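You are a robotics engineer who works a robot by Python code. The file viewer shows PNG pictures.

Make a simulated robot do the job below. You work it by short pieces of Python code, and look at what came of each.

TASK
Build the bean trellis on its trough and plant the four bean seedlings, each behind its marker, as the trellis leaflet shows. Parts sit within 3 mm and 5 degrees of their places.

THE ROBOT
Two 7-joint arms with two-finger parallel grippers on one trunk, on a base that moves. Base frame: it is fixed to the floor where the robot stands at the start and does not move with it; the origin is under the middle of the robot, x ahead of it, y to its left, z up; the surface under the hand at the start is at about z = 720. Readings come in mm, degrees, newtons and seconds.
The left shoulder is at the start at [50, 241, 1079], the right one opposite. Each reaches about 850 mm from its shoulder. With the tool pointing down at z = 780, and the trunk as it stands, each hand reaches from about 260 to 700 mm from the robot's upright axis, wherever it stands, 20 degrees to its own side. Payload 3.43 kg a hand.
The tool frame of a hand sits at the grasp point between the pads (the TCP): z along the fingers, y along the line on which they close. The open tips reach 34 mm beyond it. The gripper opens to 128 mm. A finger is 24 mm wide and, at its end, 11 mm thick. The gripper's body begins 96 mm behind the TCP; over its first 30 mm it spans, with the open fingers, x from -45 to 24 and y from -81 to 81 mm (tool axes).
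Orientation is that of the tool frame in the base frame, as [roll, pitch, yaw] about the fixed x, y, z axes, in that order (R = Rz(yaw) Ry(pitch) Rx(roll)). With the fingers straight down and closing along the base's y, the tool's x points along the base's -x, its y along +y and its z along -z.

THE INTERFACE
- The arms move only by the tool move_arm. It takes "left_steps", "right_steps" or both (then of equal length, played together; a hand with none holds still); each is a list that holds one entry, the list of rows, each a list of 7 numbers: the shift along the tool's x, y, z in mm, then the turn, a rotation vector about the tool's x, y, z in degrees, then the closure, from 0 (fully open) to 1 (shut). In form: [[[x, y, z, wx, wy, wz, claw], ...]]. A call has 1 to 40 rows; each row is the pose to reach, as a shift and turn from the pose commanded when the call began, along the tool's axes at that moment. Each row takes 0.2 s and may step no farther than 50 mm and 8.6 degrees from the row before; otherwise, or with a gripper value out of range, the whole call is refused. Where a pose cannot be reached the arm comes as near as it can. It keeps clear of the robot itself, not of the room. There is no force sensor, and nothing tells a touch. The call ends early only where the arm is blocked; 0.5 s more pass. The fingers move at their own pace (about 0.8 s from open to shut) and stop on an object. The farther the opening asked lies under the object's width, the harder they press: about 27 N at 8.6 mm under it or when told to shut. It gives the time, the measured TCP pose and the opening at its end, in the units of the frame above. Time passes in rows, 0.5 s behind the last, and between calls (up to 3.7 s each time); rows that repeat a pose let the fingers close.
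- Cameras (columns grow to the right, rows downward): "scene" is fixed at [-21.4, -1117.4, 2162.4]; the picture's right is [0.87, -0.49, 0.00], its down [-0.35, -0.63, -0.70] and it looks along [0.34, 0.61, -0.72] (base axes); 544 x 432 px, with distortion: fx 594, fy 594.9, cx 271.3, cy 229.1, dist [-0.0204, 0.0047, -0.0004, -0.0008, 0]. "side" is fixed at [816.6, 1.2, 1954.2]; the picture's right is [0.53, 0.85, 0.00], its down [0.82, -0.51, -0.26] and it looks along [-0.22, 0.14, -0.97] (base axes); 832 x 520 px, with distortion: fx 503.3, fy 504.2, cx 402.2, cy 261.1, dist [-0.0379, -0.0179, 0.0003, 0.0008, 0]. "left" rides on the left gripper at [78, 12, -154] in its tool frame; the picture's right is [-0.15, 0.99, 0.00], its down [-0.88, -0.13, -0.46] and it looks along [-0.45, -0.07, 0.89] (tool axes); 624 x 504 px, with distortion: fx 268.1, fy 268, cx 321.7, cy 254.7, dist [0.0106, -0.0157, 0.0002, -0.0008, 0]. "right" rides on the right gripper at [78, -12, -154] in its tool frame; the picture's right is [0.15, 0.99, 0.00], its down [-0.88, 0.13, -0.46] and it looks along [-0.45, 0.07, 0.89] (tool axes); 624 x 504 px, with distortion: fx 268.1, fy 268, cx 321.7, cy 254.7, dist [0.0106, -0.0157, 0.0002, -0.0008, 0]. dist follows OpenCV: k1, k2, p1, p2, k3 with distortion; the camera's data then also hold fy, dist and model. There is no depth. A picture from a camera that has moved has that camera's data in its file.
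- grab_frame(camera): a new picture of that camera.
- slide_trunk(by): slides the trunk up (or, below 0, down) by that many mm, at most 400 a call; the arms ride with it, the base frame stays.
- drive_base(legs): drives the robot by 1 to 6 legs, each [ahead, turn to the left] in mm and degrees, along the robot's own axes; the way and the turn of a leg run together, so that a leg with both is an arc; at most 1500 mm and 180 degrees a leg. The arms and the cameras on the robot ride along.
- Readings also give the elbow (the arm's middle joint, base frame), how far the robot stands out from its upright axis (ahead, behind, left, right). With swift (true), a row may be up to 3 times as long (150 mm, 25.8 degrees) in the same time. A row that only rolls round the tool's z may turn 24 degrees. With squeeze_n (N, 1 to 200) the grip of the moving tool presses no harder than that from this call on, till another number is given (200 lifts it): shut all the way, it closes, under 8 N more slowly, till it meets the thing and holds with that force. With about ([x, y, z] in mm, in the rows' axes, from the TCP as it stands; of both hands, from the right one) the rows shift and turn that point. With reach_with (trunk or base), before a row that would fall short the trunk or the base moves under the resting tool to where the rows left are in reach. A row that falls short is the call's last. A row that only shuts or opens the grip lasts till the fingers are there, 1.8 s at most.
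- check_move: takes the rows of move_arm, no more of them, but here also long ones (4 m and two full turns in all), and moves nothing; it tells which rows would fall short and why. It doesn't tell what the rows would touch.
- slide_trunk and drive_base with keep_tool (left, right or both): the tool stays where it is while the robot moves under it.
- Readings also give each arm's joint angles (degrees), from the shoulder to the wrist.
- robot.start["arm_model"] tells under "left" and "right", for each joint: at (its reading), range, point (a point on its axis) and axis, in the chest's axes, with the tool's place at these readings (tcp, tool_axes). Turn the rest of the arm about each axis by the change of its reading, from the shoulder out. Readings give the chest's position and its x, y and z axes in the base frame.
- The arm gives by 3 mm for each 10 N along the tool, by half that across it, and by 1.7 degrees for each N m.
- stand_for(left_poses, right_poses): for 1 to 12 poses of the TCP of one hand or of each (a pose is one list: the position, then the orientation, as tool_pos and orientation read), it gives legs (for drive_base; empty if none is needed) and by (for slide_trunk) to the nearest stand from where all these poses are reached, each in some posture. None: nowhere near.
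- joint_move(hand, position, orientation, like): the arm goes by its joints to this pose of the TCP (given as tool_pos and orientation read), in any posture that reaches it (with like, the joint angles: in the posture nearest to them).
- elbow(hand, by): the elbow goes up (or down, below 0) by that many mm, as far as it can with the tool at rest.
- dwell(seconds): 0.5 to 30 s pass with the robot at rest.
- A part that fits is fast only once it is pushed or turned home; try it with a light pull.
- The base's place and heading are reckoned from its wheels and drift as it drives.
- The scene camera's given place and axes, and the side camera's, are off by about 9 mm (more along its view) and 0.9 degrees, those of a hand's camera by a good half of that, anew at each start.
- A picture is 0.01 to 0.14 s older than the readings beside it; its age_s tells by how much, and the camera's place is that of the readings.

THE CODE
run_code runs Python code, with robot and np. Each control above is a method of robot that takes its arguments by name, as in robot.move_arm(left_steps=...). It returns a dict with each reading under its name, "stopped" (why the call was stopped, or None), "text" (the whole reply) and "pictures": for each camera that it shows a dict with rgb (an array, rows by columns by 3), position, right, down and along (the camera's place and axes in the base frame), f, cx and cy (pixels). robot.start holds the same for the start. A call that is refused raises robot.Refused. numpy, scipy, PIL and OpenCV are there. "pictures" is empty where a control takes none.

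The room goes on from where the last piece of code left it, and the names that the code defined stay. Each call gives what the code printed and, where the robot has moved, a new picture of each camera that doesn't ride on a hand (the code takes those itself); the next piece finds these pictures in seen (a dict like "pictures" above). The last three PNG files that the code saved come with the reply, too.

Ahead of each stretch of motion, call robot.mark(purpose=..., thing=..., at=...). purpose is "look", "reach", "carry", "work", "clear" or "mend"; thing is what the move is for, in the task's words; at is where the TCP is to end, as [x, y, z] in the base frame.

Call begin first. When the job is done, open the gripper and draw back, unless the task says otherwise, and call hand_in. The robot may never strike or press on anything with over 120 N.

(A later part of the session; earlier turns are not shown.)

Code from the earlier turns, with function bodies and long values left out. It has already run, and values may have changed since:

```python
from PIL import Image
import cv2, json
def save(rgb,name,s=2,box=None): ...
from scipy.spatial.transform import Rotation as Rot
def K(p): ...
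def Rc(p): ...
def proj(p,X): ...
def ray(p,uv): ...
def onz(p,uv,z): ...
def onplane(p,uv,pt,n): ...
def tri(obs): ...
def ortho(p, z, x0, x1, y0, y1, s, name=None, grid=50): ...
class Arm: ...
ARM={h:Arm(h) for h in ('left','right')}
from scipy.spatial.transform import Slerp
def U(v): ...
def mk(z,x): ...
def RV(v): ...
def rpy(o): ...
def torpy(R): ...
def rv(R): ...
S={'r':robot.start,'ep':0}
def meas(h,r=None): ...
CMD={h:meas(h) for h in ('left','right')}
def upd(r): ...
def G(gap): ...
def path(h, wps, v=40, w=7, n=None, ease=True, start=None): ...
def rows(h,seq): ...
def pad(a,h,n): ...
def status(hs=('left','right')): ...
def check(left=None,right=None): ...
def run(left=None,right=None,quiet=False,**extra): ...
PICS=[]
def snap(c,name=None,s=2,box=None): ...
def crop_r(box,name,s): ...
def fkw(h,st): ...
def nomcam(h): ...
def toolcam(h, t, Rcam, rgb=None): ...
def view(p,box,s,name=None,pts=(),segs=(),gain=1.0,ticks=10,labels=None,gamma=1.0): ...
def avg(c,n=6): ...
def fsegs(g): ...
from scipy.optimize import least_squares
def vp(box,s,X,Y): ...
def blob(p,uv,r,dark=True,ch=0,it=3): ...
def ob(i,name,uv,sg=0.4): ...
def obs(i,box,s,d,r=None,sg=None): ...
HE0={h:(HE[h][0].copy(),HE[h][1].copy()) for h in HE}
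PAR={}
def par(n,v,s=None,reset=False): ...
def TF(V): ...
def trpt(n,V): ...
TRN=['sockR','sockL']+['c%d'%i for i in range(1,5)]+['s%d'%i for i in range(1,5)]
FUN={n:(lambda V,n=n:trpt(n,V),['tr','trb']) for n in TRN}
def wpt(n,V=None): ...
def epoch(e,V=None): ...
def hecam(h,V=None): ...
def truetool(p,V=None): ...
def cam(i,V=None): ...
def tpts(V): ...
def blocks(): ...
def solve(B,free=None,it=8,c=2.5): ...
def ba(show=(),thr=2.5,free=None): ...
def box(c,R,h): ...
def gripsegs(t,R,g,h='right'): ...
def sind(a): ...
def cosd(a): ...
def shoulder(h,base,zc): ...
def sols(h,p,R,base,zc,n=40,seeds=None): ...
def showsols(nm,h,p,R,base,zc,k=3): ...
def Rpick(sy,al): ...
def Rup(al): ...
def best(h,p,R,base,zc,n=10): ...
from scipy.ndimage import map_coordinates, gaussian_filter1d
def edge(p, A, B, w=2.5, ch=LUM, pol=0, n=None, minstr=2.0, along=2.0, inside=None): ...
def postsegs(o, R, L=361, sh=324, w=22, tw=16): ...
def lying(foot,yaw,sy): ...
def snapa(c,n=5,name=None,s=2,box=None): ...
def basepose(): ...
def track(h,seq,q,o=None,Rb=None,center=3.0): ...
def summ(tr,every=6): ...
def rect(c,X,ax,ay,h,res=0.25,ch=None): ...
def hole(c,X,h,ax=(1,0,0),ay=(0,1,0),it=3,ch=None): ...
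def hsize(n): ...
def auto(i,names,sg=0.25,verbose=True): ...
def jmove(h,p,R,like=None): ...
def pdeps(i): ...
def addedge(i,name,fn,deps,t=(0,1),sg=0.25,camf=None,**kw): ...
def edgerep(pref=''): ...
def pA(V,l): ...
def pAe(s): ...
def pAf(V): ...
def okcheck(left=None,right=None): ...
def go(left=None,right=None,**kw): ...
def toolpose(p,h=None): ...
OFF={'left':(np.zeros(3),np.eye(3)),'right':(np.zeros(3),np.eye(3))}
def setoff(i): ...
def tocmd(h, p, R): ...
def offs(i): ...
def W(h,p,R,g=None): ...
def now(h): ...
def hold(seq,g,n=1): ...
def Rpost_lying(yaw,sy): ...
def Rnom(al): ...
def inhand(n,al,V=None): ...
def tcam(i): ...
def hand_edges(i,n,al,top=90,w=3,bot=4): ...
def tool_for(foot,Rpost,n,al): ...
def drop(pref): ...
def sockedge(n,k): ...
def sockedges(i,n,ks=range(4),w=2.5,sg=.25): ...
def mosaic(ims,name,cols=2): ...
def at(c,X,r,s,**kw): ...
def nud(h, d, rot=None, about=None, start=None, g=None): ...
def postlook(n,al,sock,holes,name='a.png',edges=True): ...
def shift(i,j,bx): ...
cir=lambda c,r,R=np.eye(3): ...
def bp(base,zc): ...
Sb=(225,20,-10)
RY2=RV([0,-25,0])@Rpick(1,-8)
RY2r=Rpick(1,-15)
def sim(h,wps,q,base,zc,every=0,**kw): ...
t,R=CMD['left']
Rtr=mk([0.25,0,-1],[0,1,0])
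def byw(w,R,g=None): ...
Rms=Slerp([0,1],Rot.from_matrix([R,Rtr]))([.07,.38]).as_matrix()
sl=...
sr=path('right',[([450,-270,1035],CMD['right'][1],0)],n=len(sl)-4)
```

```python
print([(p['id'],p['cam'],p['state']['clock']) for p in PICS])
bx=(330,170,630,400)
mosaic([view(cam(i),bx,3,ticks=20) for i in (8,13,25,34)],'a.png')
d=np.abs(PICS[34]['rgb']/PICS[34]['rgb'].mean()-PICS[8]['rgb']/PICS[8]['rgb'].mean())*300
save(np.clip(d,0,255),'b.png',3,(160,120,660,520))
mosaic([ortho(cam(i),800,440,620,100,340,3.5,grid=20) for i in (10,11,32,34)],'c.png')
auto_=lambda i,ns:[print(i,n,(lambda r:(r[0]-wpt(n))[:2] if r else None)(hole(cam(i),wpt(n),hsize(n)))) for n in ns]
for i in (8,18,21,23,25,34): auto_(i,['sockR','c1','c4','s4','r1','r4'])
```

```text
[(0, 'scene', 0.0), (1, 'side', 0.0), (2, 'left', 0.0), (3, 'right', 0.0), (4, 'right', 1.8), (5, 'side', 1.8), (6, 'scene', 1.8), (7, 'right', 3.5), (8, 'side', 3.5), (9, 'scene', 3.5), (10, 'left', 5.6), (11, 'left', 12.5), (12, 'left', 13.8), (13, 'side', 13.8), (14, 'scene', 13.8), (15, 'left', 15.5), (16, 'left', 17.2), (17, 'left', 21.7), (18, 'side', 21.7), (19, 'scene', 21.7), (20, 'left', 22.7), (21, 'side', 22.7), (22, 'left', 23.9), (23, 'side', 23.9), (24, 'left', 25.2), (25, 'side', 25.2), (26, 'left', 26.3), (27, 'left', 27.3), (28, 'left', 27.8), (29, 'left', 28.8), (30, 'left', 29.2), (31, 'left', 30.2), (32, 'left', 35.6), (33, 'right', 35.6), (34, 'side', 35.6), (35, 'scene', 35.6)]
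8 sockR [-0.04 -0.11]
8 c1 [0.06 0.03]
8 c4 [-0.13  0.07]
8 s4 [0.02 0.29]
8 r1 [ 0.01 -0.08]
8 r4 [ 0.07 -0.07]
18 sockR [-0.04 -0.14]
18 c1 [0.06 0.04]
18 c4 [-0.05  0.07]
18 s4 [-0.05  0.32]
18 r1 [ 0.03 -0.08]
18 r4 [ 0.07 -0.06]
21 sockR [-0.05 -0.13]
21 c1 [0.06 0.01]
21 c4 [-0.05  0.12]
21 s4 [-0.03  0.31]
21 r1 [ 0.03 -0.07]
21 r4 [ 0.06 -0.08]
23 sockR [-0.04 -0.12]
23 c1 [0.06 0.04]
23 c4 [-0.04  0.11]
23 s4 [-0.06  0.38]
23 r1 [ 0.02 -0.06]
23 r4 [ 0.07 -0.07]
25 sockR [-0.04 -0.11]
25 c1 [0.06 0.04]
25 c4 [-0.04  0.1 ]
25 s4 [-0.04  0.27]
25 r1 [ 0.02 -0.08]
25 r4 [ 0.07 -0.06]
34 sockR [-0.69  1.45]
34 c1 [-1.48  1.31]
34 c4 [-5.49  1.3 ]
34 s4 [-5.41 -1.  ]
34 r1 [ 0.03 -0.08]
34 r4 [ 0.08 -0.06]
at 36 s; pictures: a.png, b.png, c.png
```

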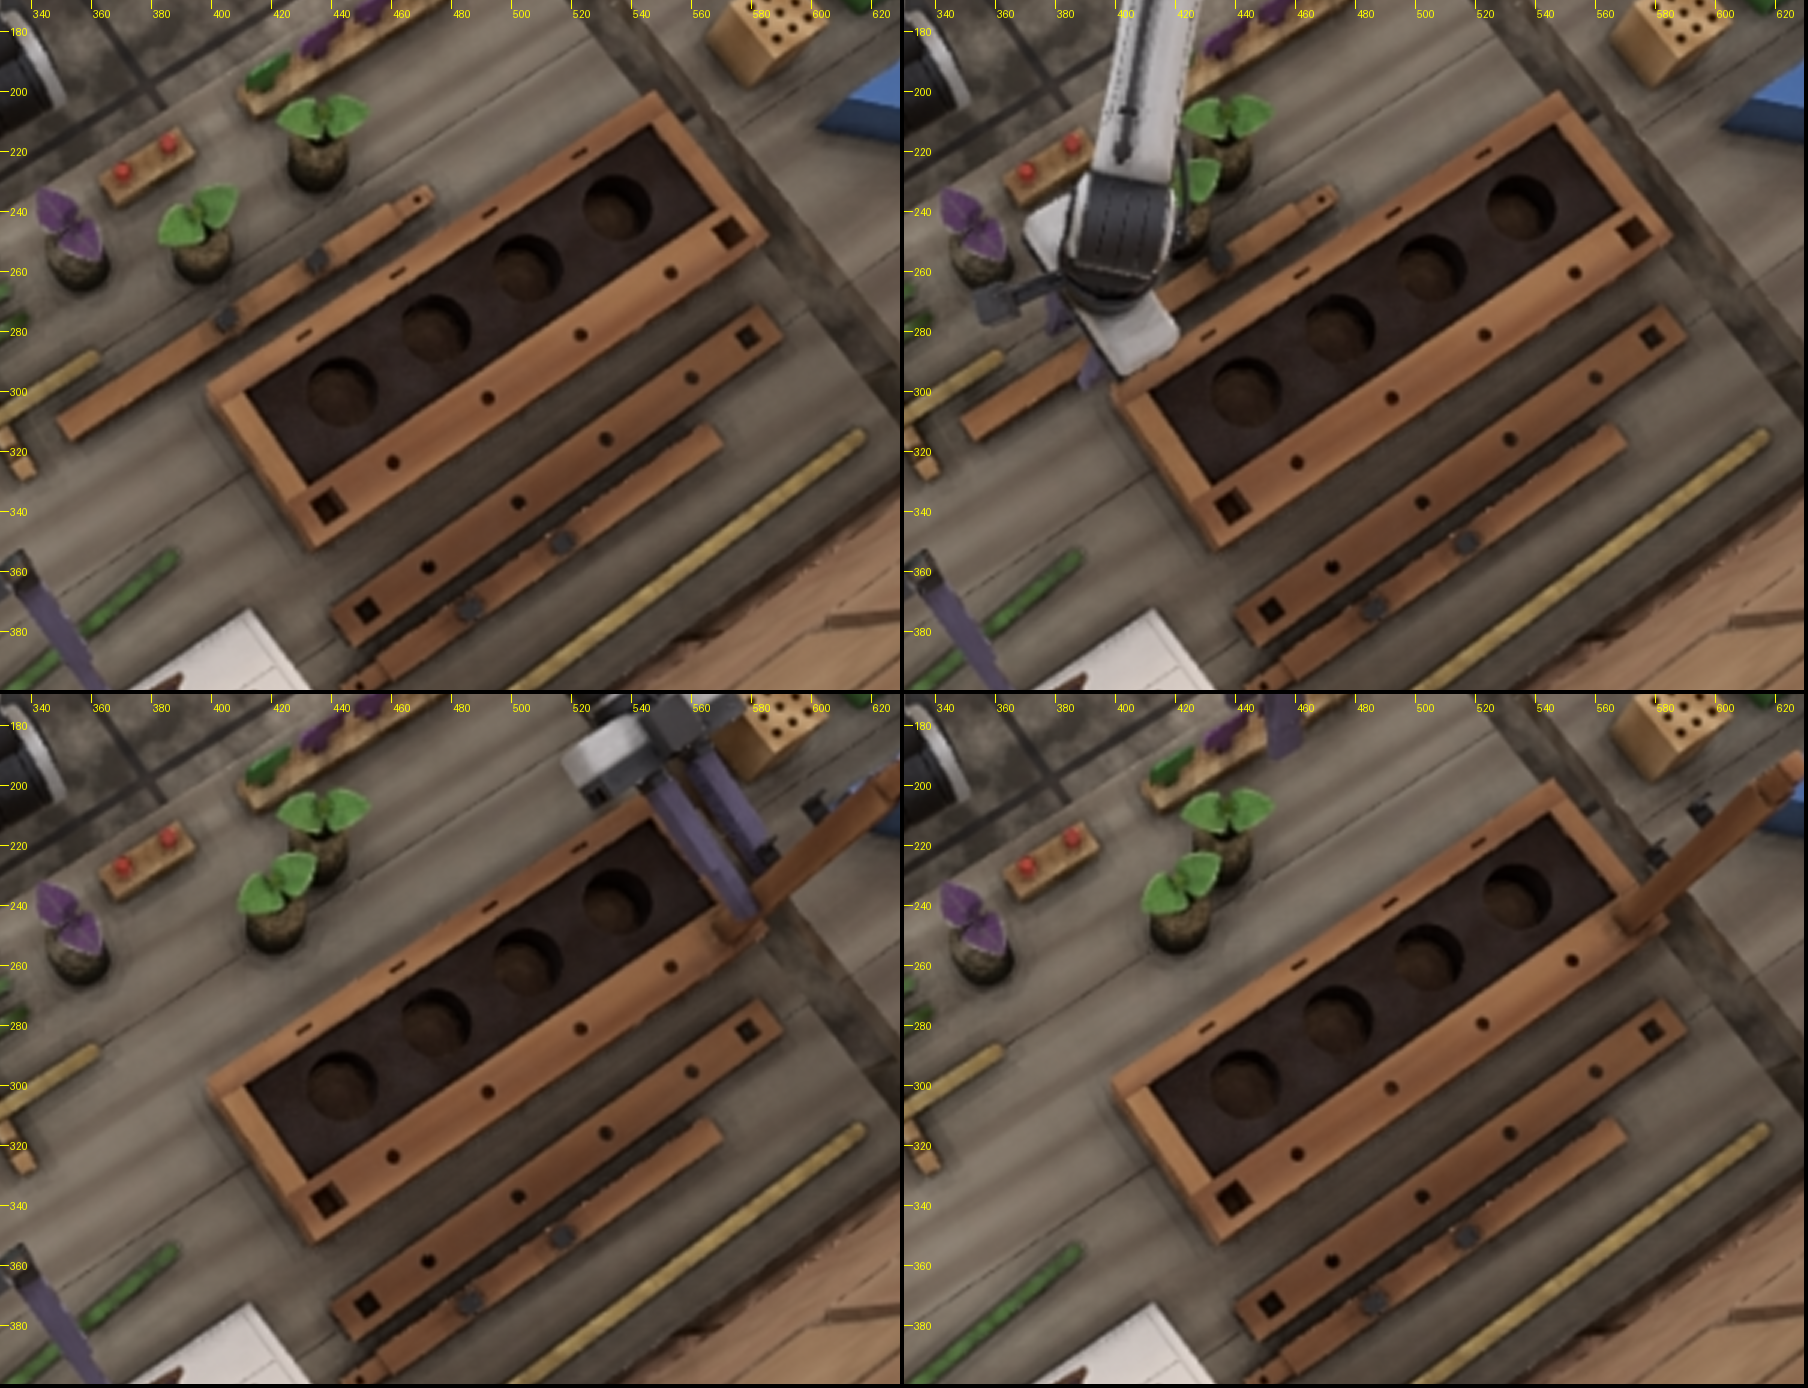

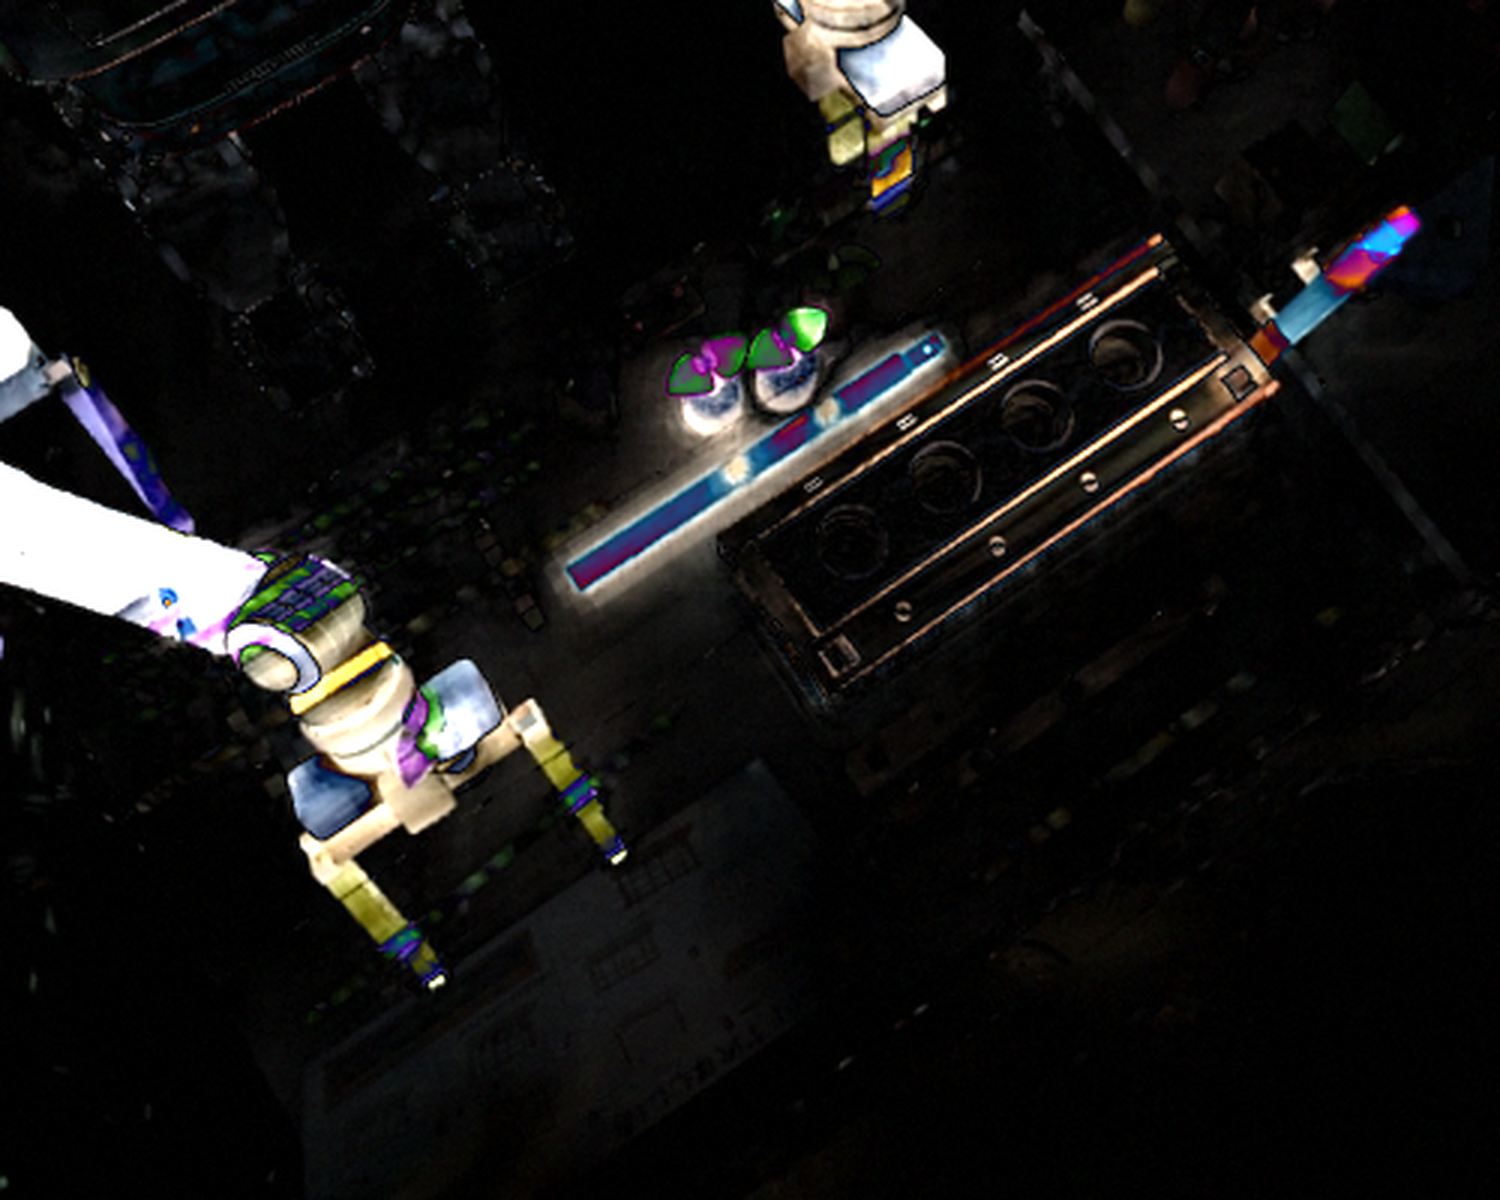

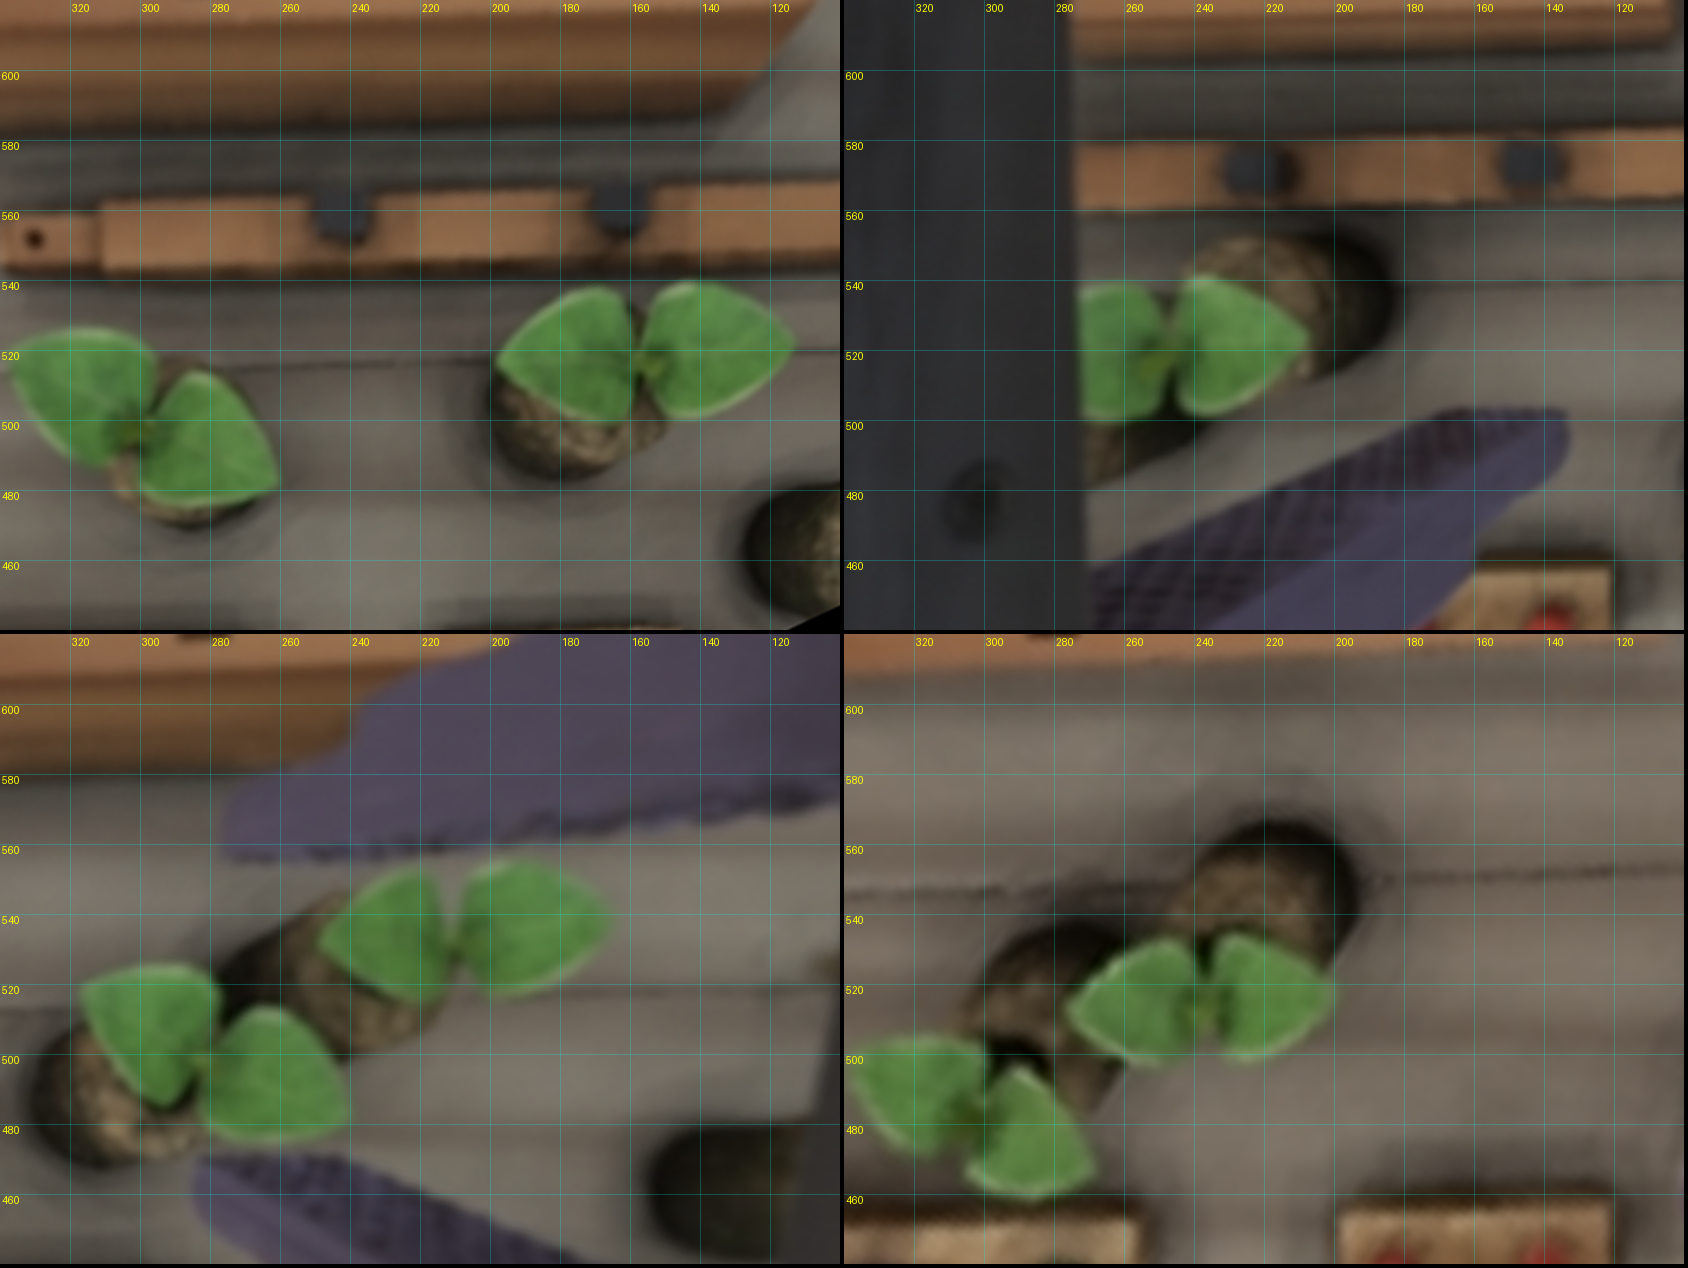

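```python
S['te']=0
def TFk(V,k):
    if k==0: return TF(V)
    x,y,yaw=V['tp%d'%k]; return np.array([x,y,V['tr'][3]]),RV([0,0,yaw])
def trloc(n,V):
    hs,pt,so=V['tr'][4:7]
    if n=='sockR': return np.array([0,-hs,0.])
    if n=='sockL': return np.array([0,hs,0.])
    if n[0]=='c': return np.array([V['trb'][0],(int(n[1])-2.5)*pt,0])
    return np.array([-so,(int(n[1])-2.5)*pt,V['trb'][1]])
def newtrough(sig=(8,8,2)):
    k=S['te']; prev=PAR['tr'][:3].copy() if k==0 else PAR['tp%d'%k].copy(); k+=1; S['te']=k
    par('tp%d'%k,prev,sig,reset=True)
    for n in TRN: FUN['%s@%d'%(n,k)]=(lambda V,n=n,k=k:(lambda o,R:o+R@trloc(n,V))(*TFk(V,k)),['tr','trb','tp%d'%k])
def cur(n): return '%s@%d'%(n,S['te']) if n in TRN and S['te'] else n
def TW(l,V=None):
    o,R=TFk(V or PAR,S['te']); return o+R@np.array(l,float)
def TR(): return TFk(PAR,S['te'])[1]
def TL(X): o,R=TFk(PAR,S['te']); return R.T@(np.array(X)-o)
def tp(n): return wpt(cur(n))
_auto=auto
def auto(i,names,sg=0.25,verbose=True): _auto(i,[cur(n) for n in names],sg,verbose)
newtrough(); PAR['tp1'][:]=[739.5,330.6,2.42]
auto(34,['sockR','c1','c2','c3','c4','s1','s2','s3','s4'],sg=.2,verbose=False)
auto(32,['sockR','c1','c2','c3','c4','s3','s4'])
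auto(33,['c1','c2'])
ob(33,'lBR',(273.3,152.2),1.0); ob(33,'lBL',(458.8,175.6),1.0)
ba(show=('tp1','n32','n33','he_r'))
foot=tp('sockL')-[0,0,50]
sg=postsegs(foot,TR(),L=368,sh=332)
mosaic([view(cam(34),(555,180,645,260),10,segs=sg,gamma=.8),view(cam(35),(205,60,250,150),9,segs=sg,gamma=.8)],'a.png')
```

```text
sockR@1 d [-1.77  1.57] area 429  0.80
   c1@1 d [-1.23  1.5 ] area 86  0.78
   c2@1 d [-0.85  1.31] area 87  0.82
   c3@1 d [-0.75  1.24] area 91  0.81
   c4@1 d [-0.76  1.26] area 98  0.81
   s3@1 d [-1.18  1.01] area 65  0.61
   s4@1 d [-0.81  1.05] area 65  0.62
   c1@1 d [-1.17 -0.78] area 111  0.68
   c2@1 d [-1.26 -1.13] area 108  0.65
rms 0.4 581
he_right [ 2.53 -1.35 -3.36  0.35 -0.55  0.57] +- [0.35 0.23 0.4  0.05 0.08 0.06]
tp1 [739.59 330.69   2.4 ] +- [0.43 0.32 0.08]
n32 [ 0.79 -0.47  0.1  -0.08 -0.05 -0.01] +- [0.47 0.49 0.53 0.08 0.08 0.07]
n33 [-0.   -0.12  0.19  0.01 -0.02 -0.03] +- [0.64 0.64 0.62 0.07 0.09 0.07]
at 36 s; pictures: a.png
```

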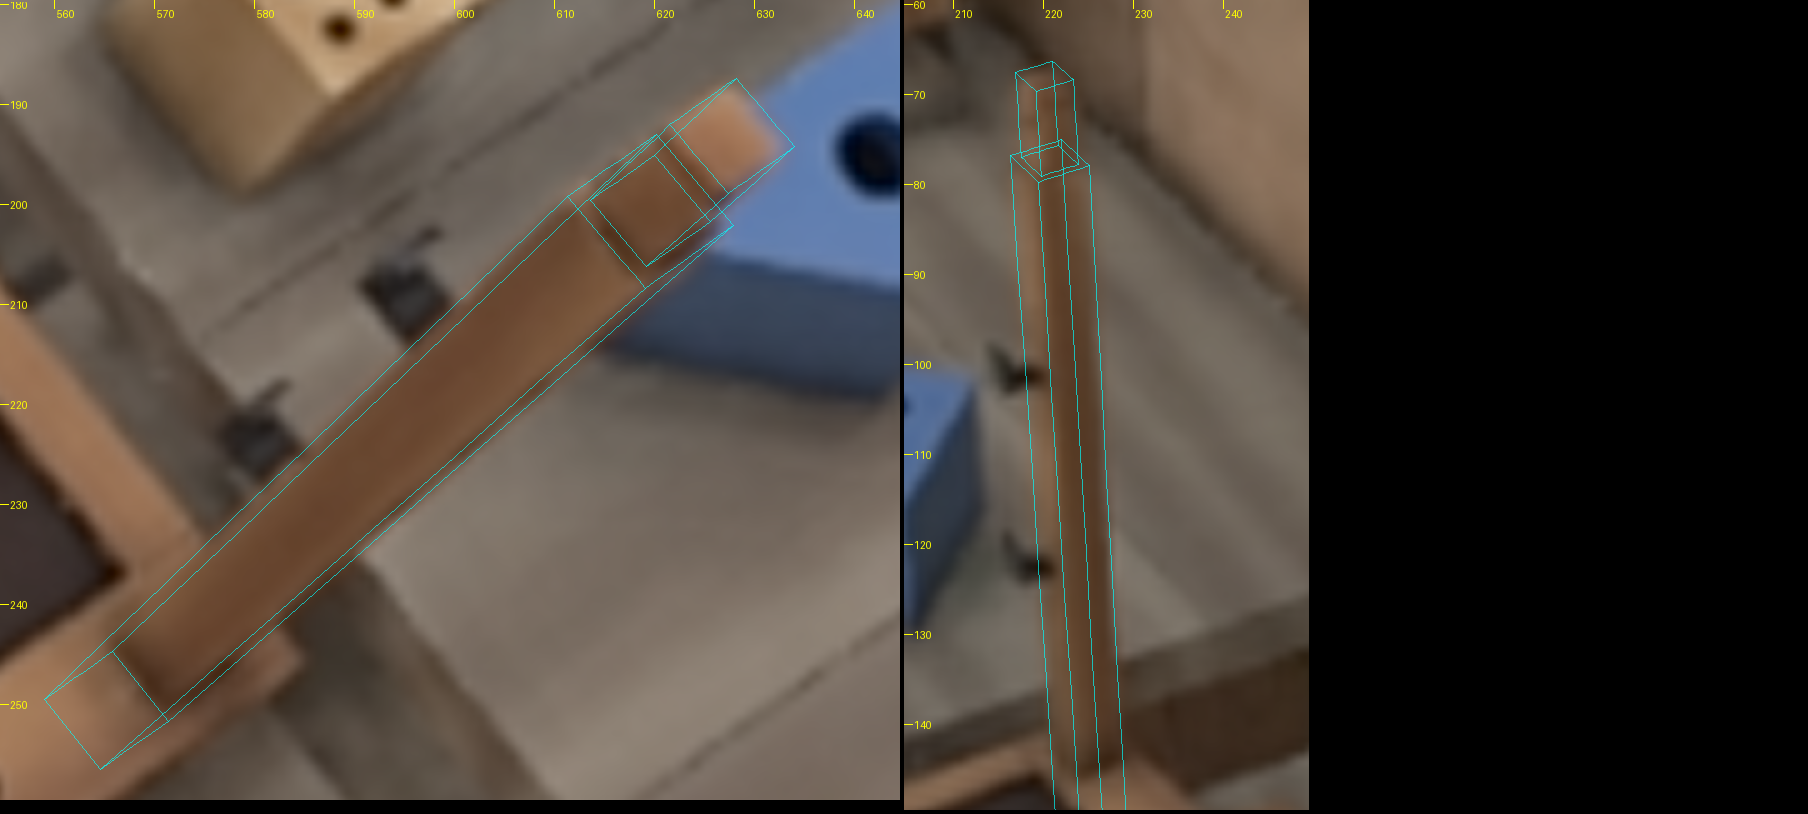

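```python
def drive(legs,**kw):
    b0=np.array(S['r']['robot x, y, heading']); r=robot.drive_base(legs=legs,**kw); upd(r); b1=np.array(r['robot x, y, heading'])
    Rd=RV([0,0,b1[2]-b0[2]])
    for h in CMD: CMD[h]=(np.array([b1[0],b1[1],0])+Rd@(CMD[h][0]-[b0[0],b0[1],0]),Rd@CMD[h][1]); OFF[h]=(np.zeros(3),np.eye(3))
    prev=PAR.get('ep%d'%S['ep'],np.zeros(3)).copy(); S['ep']+=1; par('ep%d'%S['ep'],prev,[12,12,2])
    print('stopped:',r['stopped']); status()
def trunk(by):
    z0=S['r']['chest position'][2]; r=robot.slide_trunk(by=float(by)); upd(r); dz=r['chest position'][2]-z0
    for h in CMD: CMD[h]=(CMD[h][0]+[0,0,dz],CMD[h][1])
    print('stopped:',r['stopped'],'dz',dz); status()
robot.mark(purpose='reach',thing='yellow cane behind the trough',at=[930,355,745])
drive([[0,20],[227,-30]])
for c in ('left','right','side','scene'): print(c,snapa(c,5)['id'])
i=len(PICS)-4
names=[cur(n) for n in TRN]+['sqR','sqL','r1','r2','r3','r4','tenB','lBL','pinR','pinL']
view(cam(i),(0,0,624,340),2.5,'a.png',pts=[wpt(n) for n in names],labels=names,ticks=20)
```

```text
stopped: None
left tcp [744.3 250.9 986.6] err [ 1.25 -1.71  0.55] rot err [-0.01, -0.06, -0.1] gap 44.5 q [134.1, 59.7, -120.5, 105.3, 103.2, -82.5, -49.3] elb [482.0, 476.5, 1189.4]
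right tcp [ 617.  -326.7 1035.1] err [ 1.22 -2.56  0.1 ] rot err [0.13, -0.02, -0.05] gap 128.0 q [112.7, 74.4, -85.4, 137.4, -107.7, 81.0, -117.0] elb [270.6, -533.9, 1121.5]
t 38.8 chest [218.9, 17.1, 1080.3] base [219.5, 17.8, -9.8]
left 36
right 37
side 38
scene 39
at 39 s; pictures: scene, side, a.png
```

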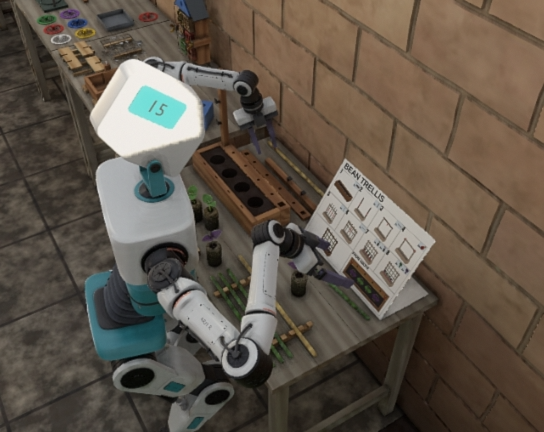

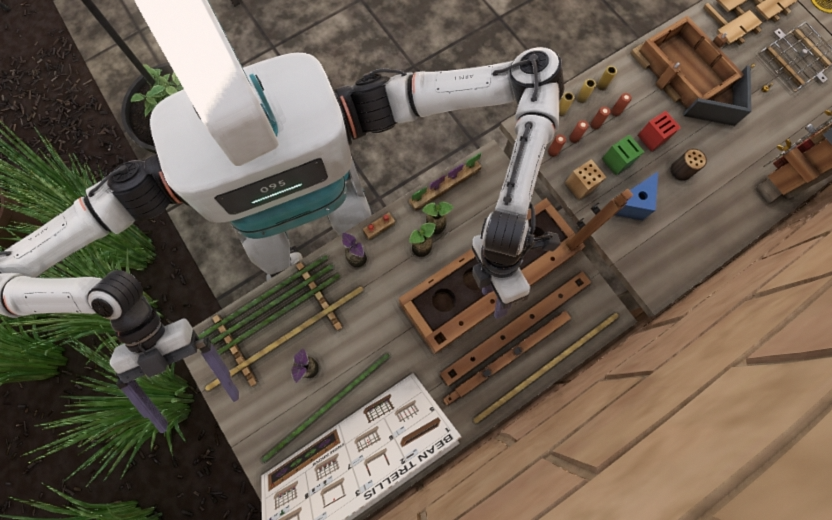

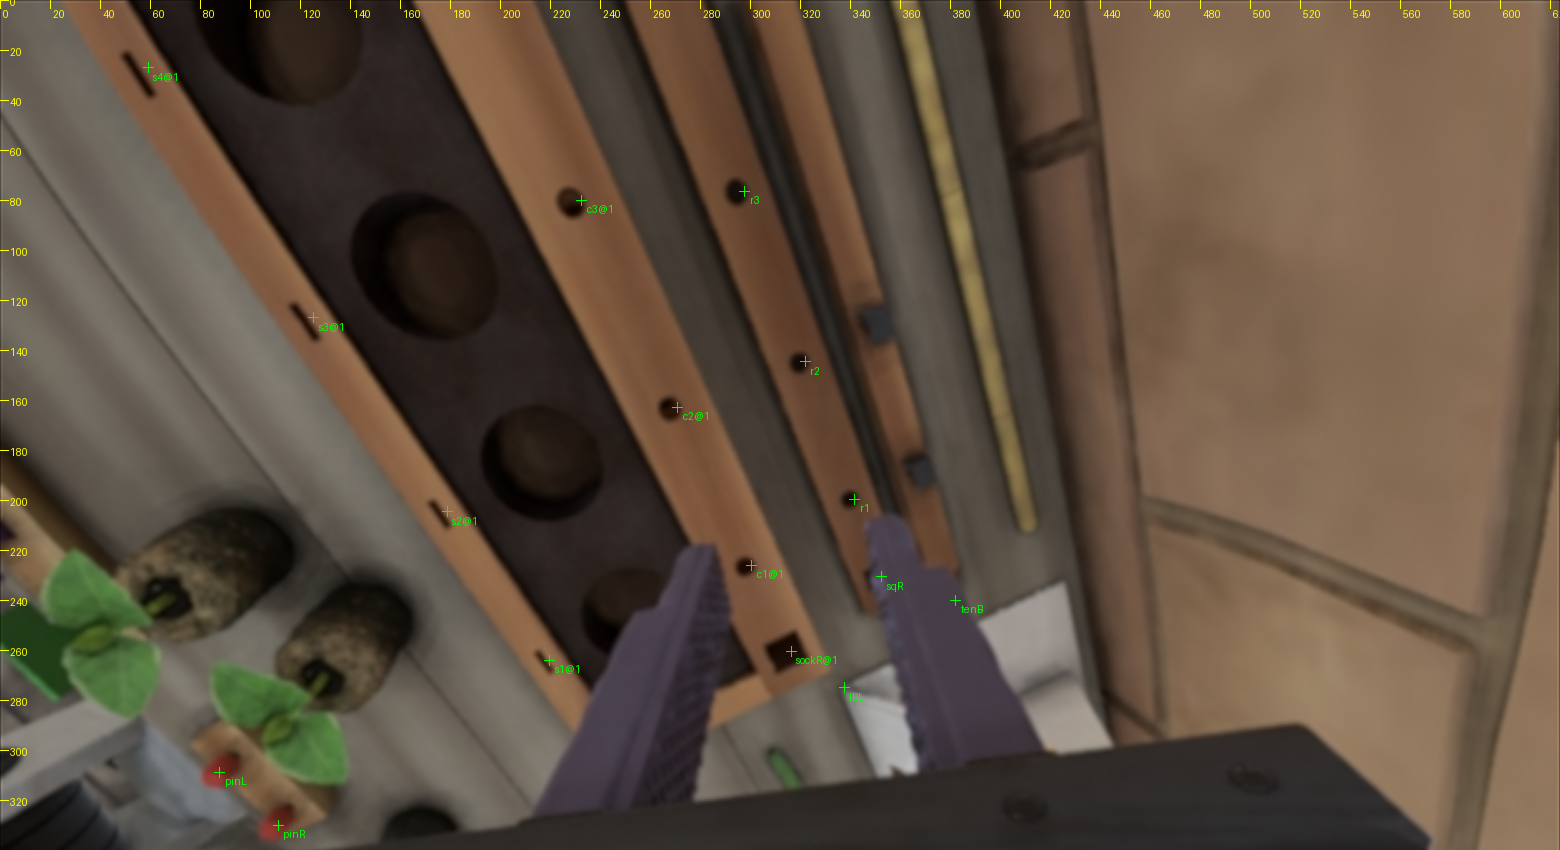

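```python
PAR['ep1'][:]=[3.5,0,-0.2]
for it in range(2):
    auto(36,['sockR','c1','c2','c3','s2','s3','s4','r1','r2','r3'],verbose=it>0)
    auto(38,['sockR','c1','c4','s1','s4','sqR','sqL','r1','r2','r3','r4'],sg=.2,verbose=False)
    ba(show=('ep','n36','tp1') if it else (),free=None if it else ['ep1','n36'])
YEL=np.array([.5,.6,-1.1])
def ridge(c,A,B,rad,ch,n=12,w=6,ts=(0.03,.97)):
    # centre line samples of a round rod, from its two colour edges
    A=np.array(A,float); B=np.array(B,float); out=[]; img=np.asarray(c['rgb'],np.float32)@ch.astype(np.float32)
    for t in np.linspace(*ts,n):
        X=A+(B-A)*t; uv=proj(c,X); 
        if not(4<uv[0]<img.shape[1]-5 and 4<uv[1]<img.shape[0]-5): continue
        d=U(proj(c,X+(B-A)*1e-3)-uv); nn=np.array([-d[1],d[0]]); sd=U(np.cross(B-A,X-c['position'])); rp=abs((proj(c,X+sd*rad)-uv)@nn)
        s=np.arange(-w-rp-2,w+rp+2.01,.25); q=uv+s[:,None,None]*nn+np.linspace(-2,2,5)[None,:,None]*d
        v=map_coordinates(img,[q[...,1],q[...,0]],order=1,mode='nearest').mean(1); g=np.gradient(gaussian_filter1d(v,2),.25)
        k=int(round(rp*4)); sc=np.full(len(s),-1e9); sc[k:-k]=np.minimum(g[:-2*k],-g[2*k:])+.3*(g[:-2*k]-g[2*k:]); sc[np.abs(s)>w]=-1e9; m=sc.argmax()
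        a0=max(m-k-4,1); a=a0+g[a0:m-k+5].argmax(); b0=m+k-4; b=b0+(-g[b0:min(m+k+5,len(s)-1)]).argmax()
        if min(g[a],-g[b])<1.5: continue
        f=lambda k:s[k]+.125*np.clip((g[k-1]-g[k+1])/(g[k-1]-2*g[k]+g[k+1]+1e-9),-2,2)
        out.append((t,uv+nn*(f(a)+f(b))/2,nn,(f(b)-f(a))/rp*rad))
    return out
def fitrod(A,B,views,ch,rad=6,z=None,w=6,verbose=True):
    # views: list of (pic,(t0,t1)); moves the ends across the rod only
    A=np.array(A,float); B=np.array(B,float)
    for it in range(2):
        ax=U(B-A); e1=U(np.cross(ax,[0,0,1] if abs(ax[2])<.9 else [0,1,0])); e2=np.cross(ax,e1)
        sm=[(cam(i) if isinstance(i,(int,np.integer)) else i,ridge(cam(i) if isinstance(i,(int,np.integer)) else i,A,B,rad,ch,ts=ts,w=w if it==0 else 2.5)) for i,ts in views]
        def ends(x): return A+x[0]*e1+x[1]*e2,B+x[2]*e1+x[3]*e2
        def res(x):
            a,b=ends(x); r=[((proj(c,a+(b-a)*t)-uv)@nn) for c,s in sm for t,uv,nn,_ in s]
            return np.r_[r,x*.02,([] if z is None else [(a[2]-z)*2,(b[2]-z)*2])]
        x=least_squares(res,np.zeros(4),loss='soft_l1',f_scale=.3).x; A,B=ends(x)
    if verbose:
        for c,s in sm: print('   view',c.get('id'),len(s),'res %.2f'%(np.sqrt(np.mean([((proj(c,A+(B-A)*t)-uv)@nn)**2 for t,uv,nn,_ in s])) if s else -1),'dia %.1f'%(np.median([k[3] for k in s]) if s else 0))
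    return A,B
def rodend(c,A,B,ch,w=14):
    # end point near A along the rod
    ax=U(np.array(B)-A); s=np.arange(-w,w,.25); q=proj(c,A+s[:,None]*ax); img=np.asarray(c['rgb'],np.float32)@ch.astype(np.float32)
    v=map_coordinates(img,[q[:,1],q[:,0]],order=1); g=np.gradient(gaussian_filter1d(v,3)); return A+s[g.argmax()]*ax
A,B=fitrod([949,106,724],[930,545,724],[(36,(.03,.6)),(38,(.03,.97)),(32,(.03,.85))],YEL)
Y2=(rodend(cam(38),A,B,YEL),rodend(cam(38),B,A,YEL)); print(Y2,np.linalg.norm(Y2[1]-Y2[0]))
A,B=fitrod([548,-385,745],[538,48,745],[(33,(.03,.97)),(34,(.03,.97)),(11,(.7,.97))],YEL)
Y1=(rodend(cam(34),A,B,YEL),rodend(cam(34),B,A,YEL)); print(Y1,np.linalg.norm(Y1[1]-Y1[0]))
mosaic([ortho(cam(34),750,390,630,-400,80,3,grid=20),ortho(cam(37),750,390,630,-400,80,3,grid=20)],'a.png',1)
mosaic([view(cam(33),(440,0,600,130),6,gamma=.8),view(cam(16),(270,10,490,90),5,gamma=.8)],'b.png',1)
```

```text
rms 0.4 621
   sockR@1 d [-0.04  0.12] area 442  0.87
   c1@1 d [-0.14 -0.08] area 93  0.82
   c2@1 d [-0.03  0.09] area 91  0.85
   c3@1 d [-0.04 -0.06] area 96  0.89
   s2@1 d [-0.04  0.25] area 58  0.64
   s3@1 d [-0.04 -0.04] area 61  0.73
   s4@1 d [ 0.02 -0.13] area 58  0.74
   r1 d [-0.04  0.09] area 104  0.82
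   r2 d [ 0.26 -0.16] area 102  0.83
   r3 d [0.11 0.15] area 109  0.82
rms 0.39 621
tp1 [739.54 330.72   2.39] +- [0.42 0.31 0.07]
ep1 [ 4.2  -0.16 -0.26] +- [0.88 0.9  0.13]
n36 [ 0.01 -0.    0.76  0.03  0.05 -0.  ] +- [0.7  0.7  0.39 0.09 0.09 0.1 ]
   view 36 12 res 0.10 dia 11.8
   view 38 12 res 0.07 dia 11.5
   view 32 12 res 0.08 dia 10.9
(array([948.51, 106.48, 726.82]), array([928.61, 547.69, 726.68])) 441.6617273366616
   view 33 12 res 0.49 dia 11.4
   view 34 12 res 0.12 dia 12.0
   view 11 12 res 0.09 dia 12.1
(array([ 552.16, -391.16,  738.45]), array([539.79,  48.04, 738.35])) 439.3710048023849
at 39 s; pictures: a.png, b.png
```

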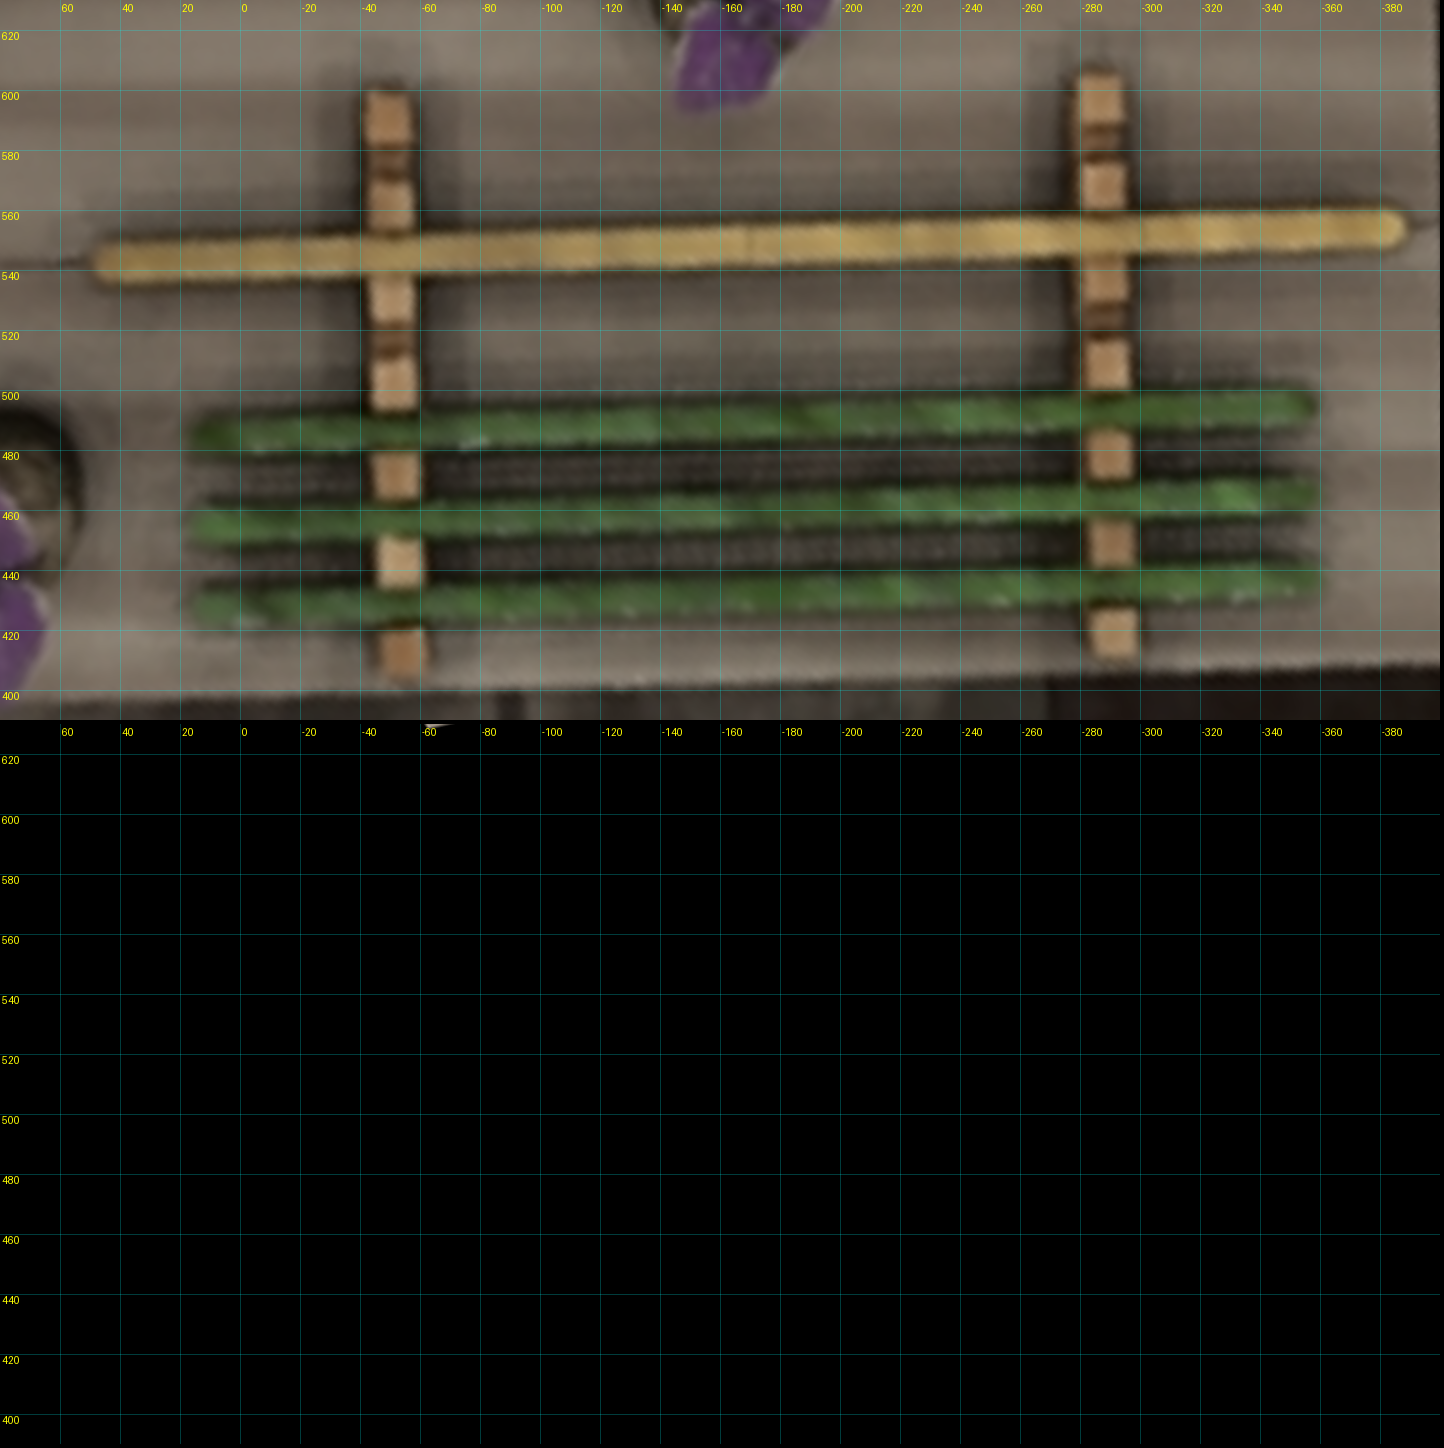

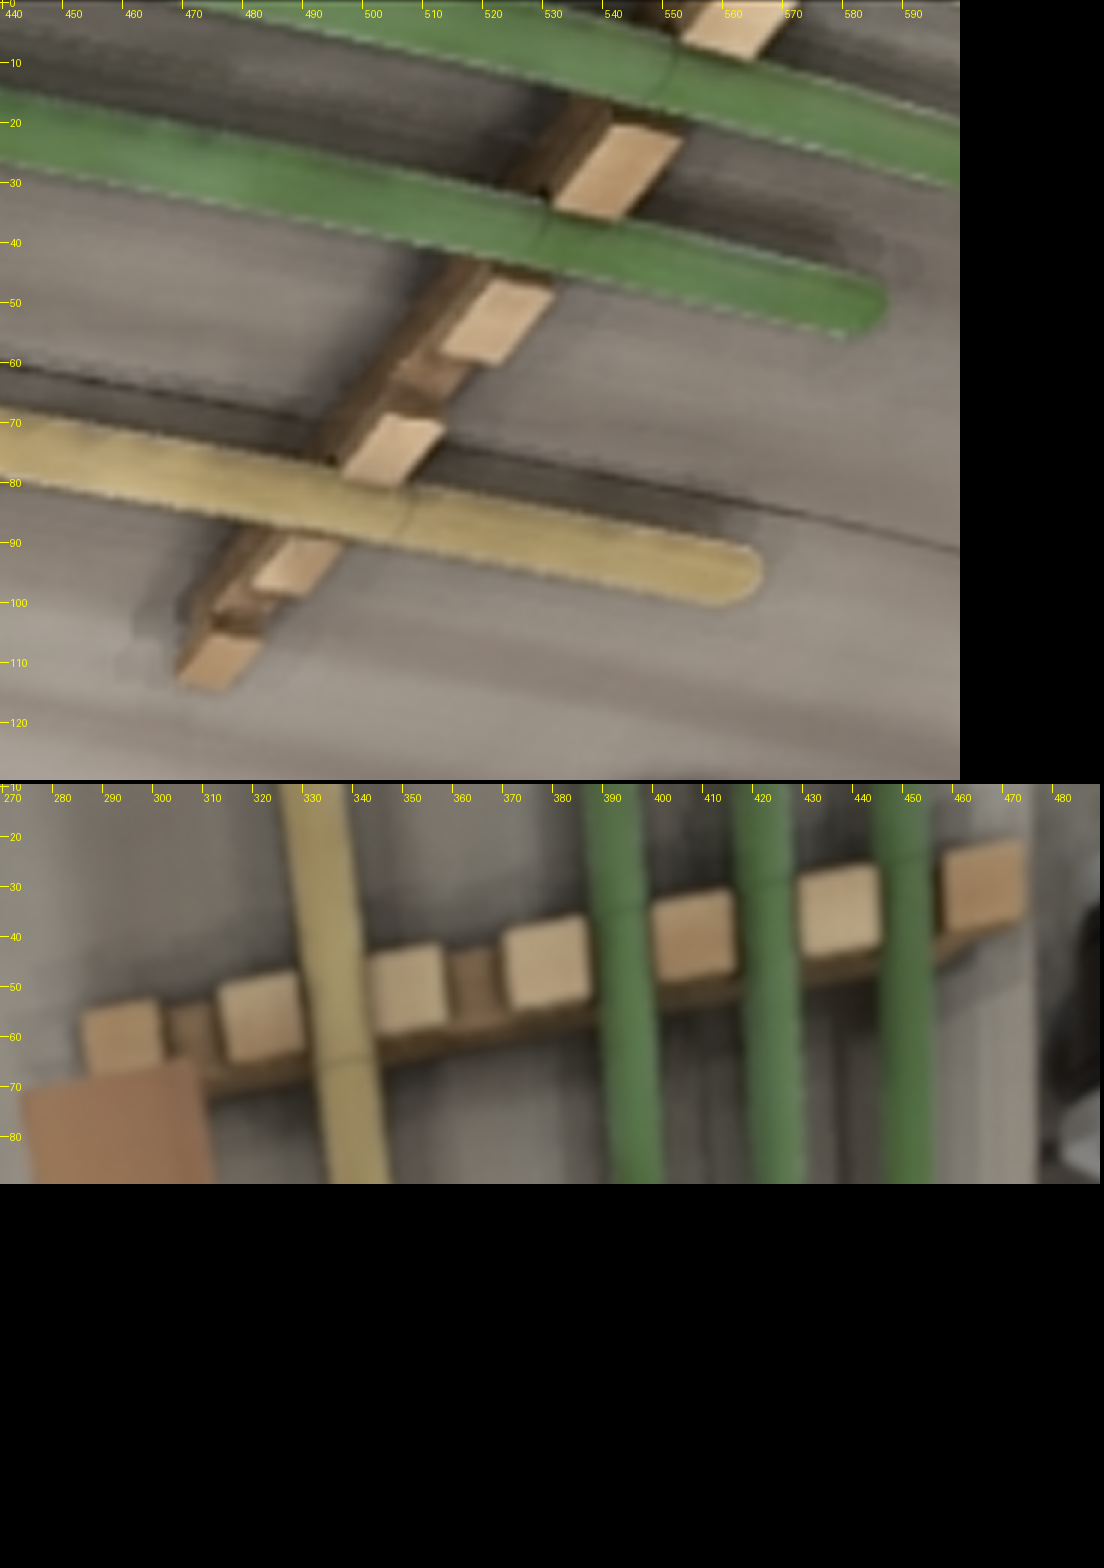

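```python
RT0=RV([0,0,1.6])
def wallimg(c,xw,s=1.5):
    zs=np.arange(1000,740,-1/s); ys=np.arange(520,100,-1/s)
    L=np.stack(np.broadcast_arrays(np.float64(0),ys[None,:]-345,zs[:,None]),-1)
    X=L@RT0.T+[xw,345,0]; uv=proj(c,X).astype(np.float32)
    ok=(uv[...,0]>1)&(uv[...,0]<c['rgb'].shape[1]-2)&(uv[...,1]>1)&(uv[...,1]<(285 if c['cam'] in HE0 else c['rgb'].shape[0]-2))
    a=cv2.remap(np.asarray(c['rgb'],np.float32),uv[...,0],uv[...,1],cv2.INTER_LINEAR); return a,ok
for pair in ((36,38),(36,35),(38,35)):
    sc=[]
    for xw in range(970,1030,3):
        (a,oa),(b,obb)=wallimg(cam(pair[0]),xw),wallimg(cam(pair[1]),xw); m=cv2.erode((oa&obb).astype(np.uint8),np.ones((31,31)))>0
        hp=lambda a:cv2.GaussianBlur(a[...,0],(0,0),3)-cv2.GaussianBlur(a[...,0],(0,0),12)
        sc.append((round(float(np.corrcoef(hp(a)[m],hp(b)[m])[0,1]),2),xw))
    print(pair,sorted(sc)[-3:])
tc=toolcam('left',*hecam('left'),PICS[36]['rgb'])
for uv in [(66,395),(111,343),(520,290),(572,336),(570,346)]: print(uv,onplane(tc,uv,[PAR['scr'][0],0,0],[1,0,0]))
print(PAR['ztab'],PAR['tr'])
```

```text
(36, 38) [(0.09, 979), (0.33, 985), (0.41, 982)]
(36, 35) [(0.14, 976), (0.14, 982), (0.15, 979)]
(38, 35) [(0.11, 979), (0.11, 985), (0.13, 982)]
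(66, 395) [  23.64  -61.97 -116.7 ]
(111, 343) [ 23.64 -62.24 -98.62]
(520, 290) [ 23.64  62.63 -98.71]
(572, 336) [  23.64   62.78 -116.75]
(570, 346) [  23.64   60.31 -119.32]
[718.91] [743.12 329.44   1.54 799.94 194.88  89.94 120.16]
at 39 s; pictures: none, as the robot has not moved
```

```python
setoff(36)
axY=U(Y2[1]-Y2[0]); axY[2]=0; axY=U(axY); cY=(Y2[0]+Y2[1])/2; cY[2]=725.7
def rodgrasp(ax,beta,al=0):
    # tool x along ax; beta: fingers lean toward +x; al: fingers lean toward +ax
    side=np.cross(ax,[0,0,1]); side=side*np.sign(side[0]); z=-np.array([0,0,1.])*cosd(beta)+side*sind(beta); z=z*cosd(al)+ax*sind(al); return mk(z,ax)
RY2=rodgrasp(axY,12); gY=cY+axY*20+RY2[:,2]*(3.3-34); print(gY,gY-236*RY2[:,2])
s1=path('left',[W('left',gY-RY2[:,2]*130+[-25,-8,0],RY2,G(30)),W('left',gY-RY2[:,2]*45,RY2,G(26))])
s2=path('left',[W('left',gY,RY2,G(26))],start=s1[-1],v=15)
print(okcheck(s1+s2)); summ(track('left',s1+s2,np.array(S['r']['left_joint angles'])),3)
robot.mark(purpose='reach',thing='yellow cane behind the trough',at=gY.round().tolist())
if okcheck(s1+s2):
    go(s1); p=snapa('left',name='a.png'); print(p['id'])
```

```text
[931.28 346.78 755.73] [882.26 344.57 986.57]
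True
  max err 0.2 min margin 28 min elbow z 1041
      [ 131.   60. -119.  101.  101.  -82.  -51.] [ 486.  480. 1183.] 0.2
      [ 116.   57. -116.   81.   98.  -78.  -60.] [ 520.  462. 1153.] 0.0
      [  99.   48. -110.   60.   97.  -71.  -67.] [ 562.  425. 1108.] 0.0
      [  89.   44. -102.   49.   94.  -68.  -71.] [ 578.  403. 1073.] 0.0
      [ 83.  41. -95.  43.  90. -67. -74.] [ 583.  388. 1046.] 0.2
      [ 81.  40. -93.  42.  89. -68. -75.] [ 584.  386. 1041.] 0.0
left tcp [917.6 347.  799.7] err [ 0.86 -2.27  1.05] rot err [0.09, -0.05, 0.11] gap 26.4 q [98.1, 41.9, -121.6, 50.6, 107.9, -62.6, -71.8] elb [585.5, 395.7, 1101.9]
t 41.6 chest [219.3, 17.1, 1080.7] base [220.0, 17.8, -9.8]
40
at 42 s; pictures: scene, side, a.png
```

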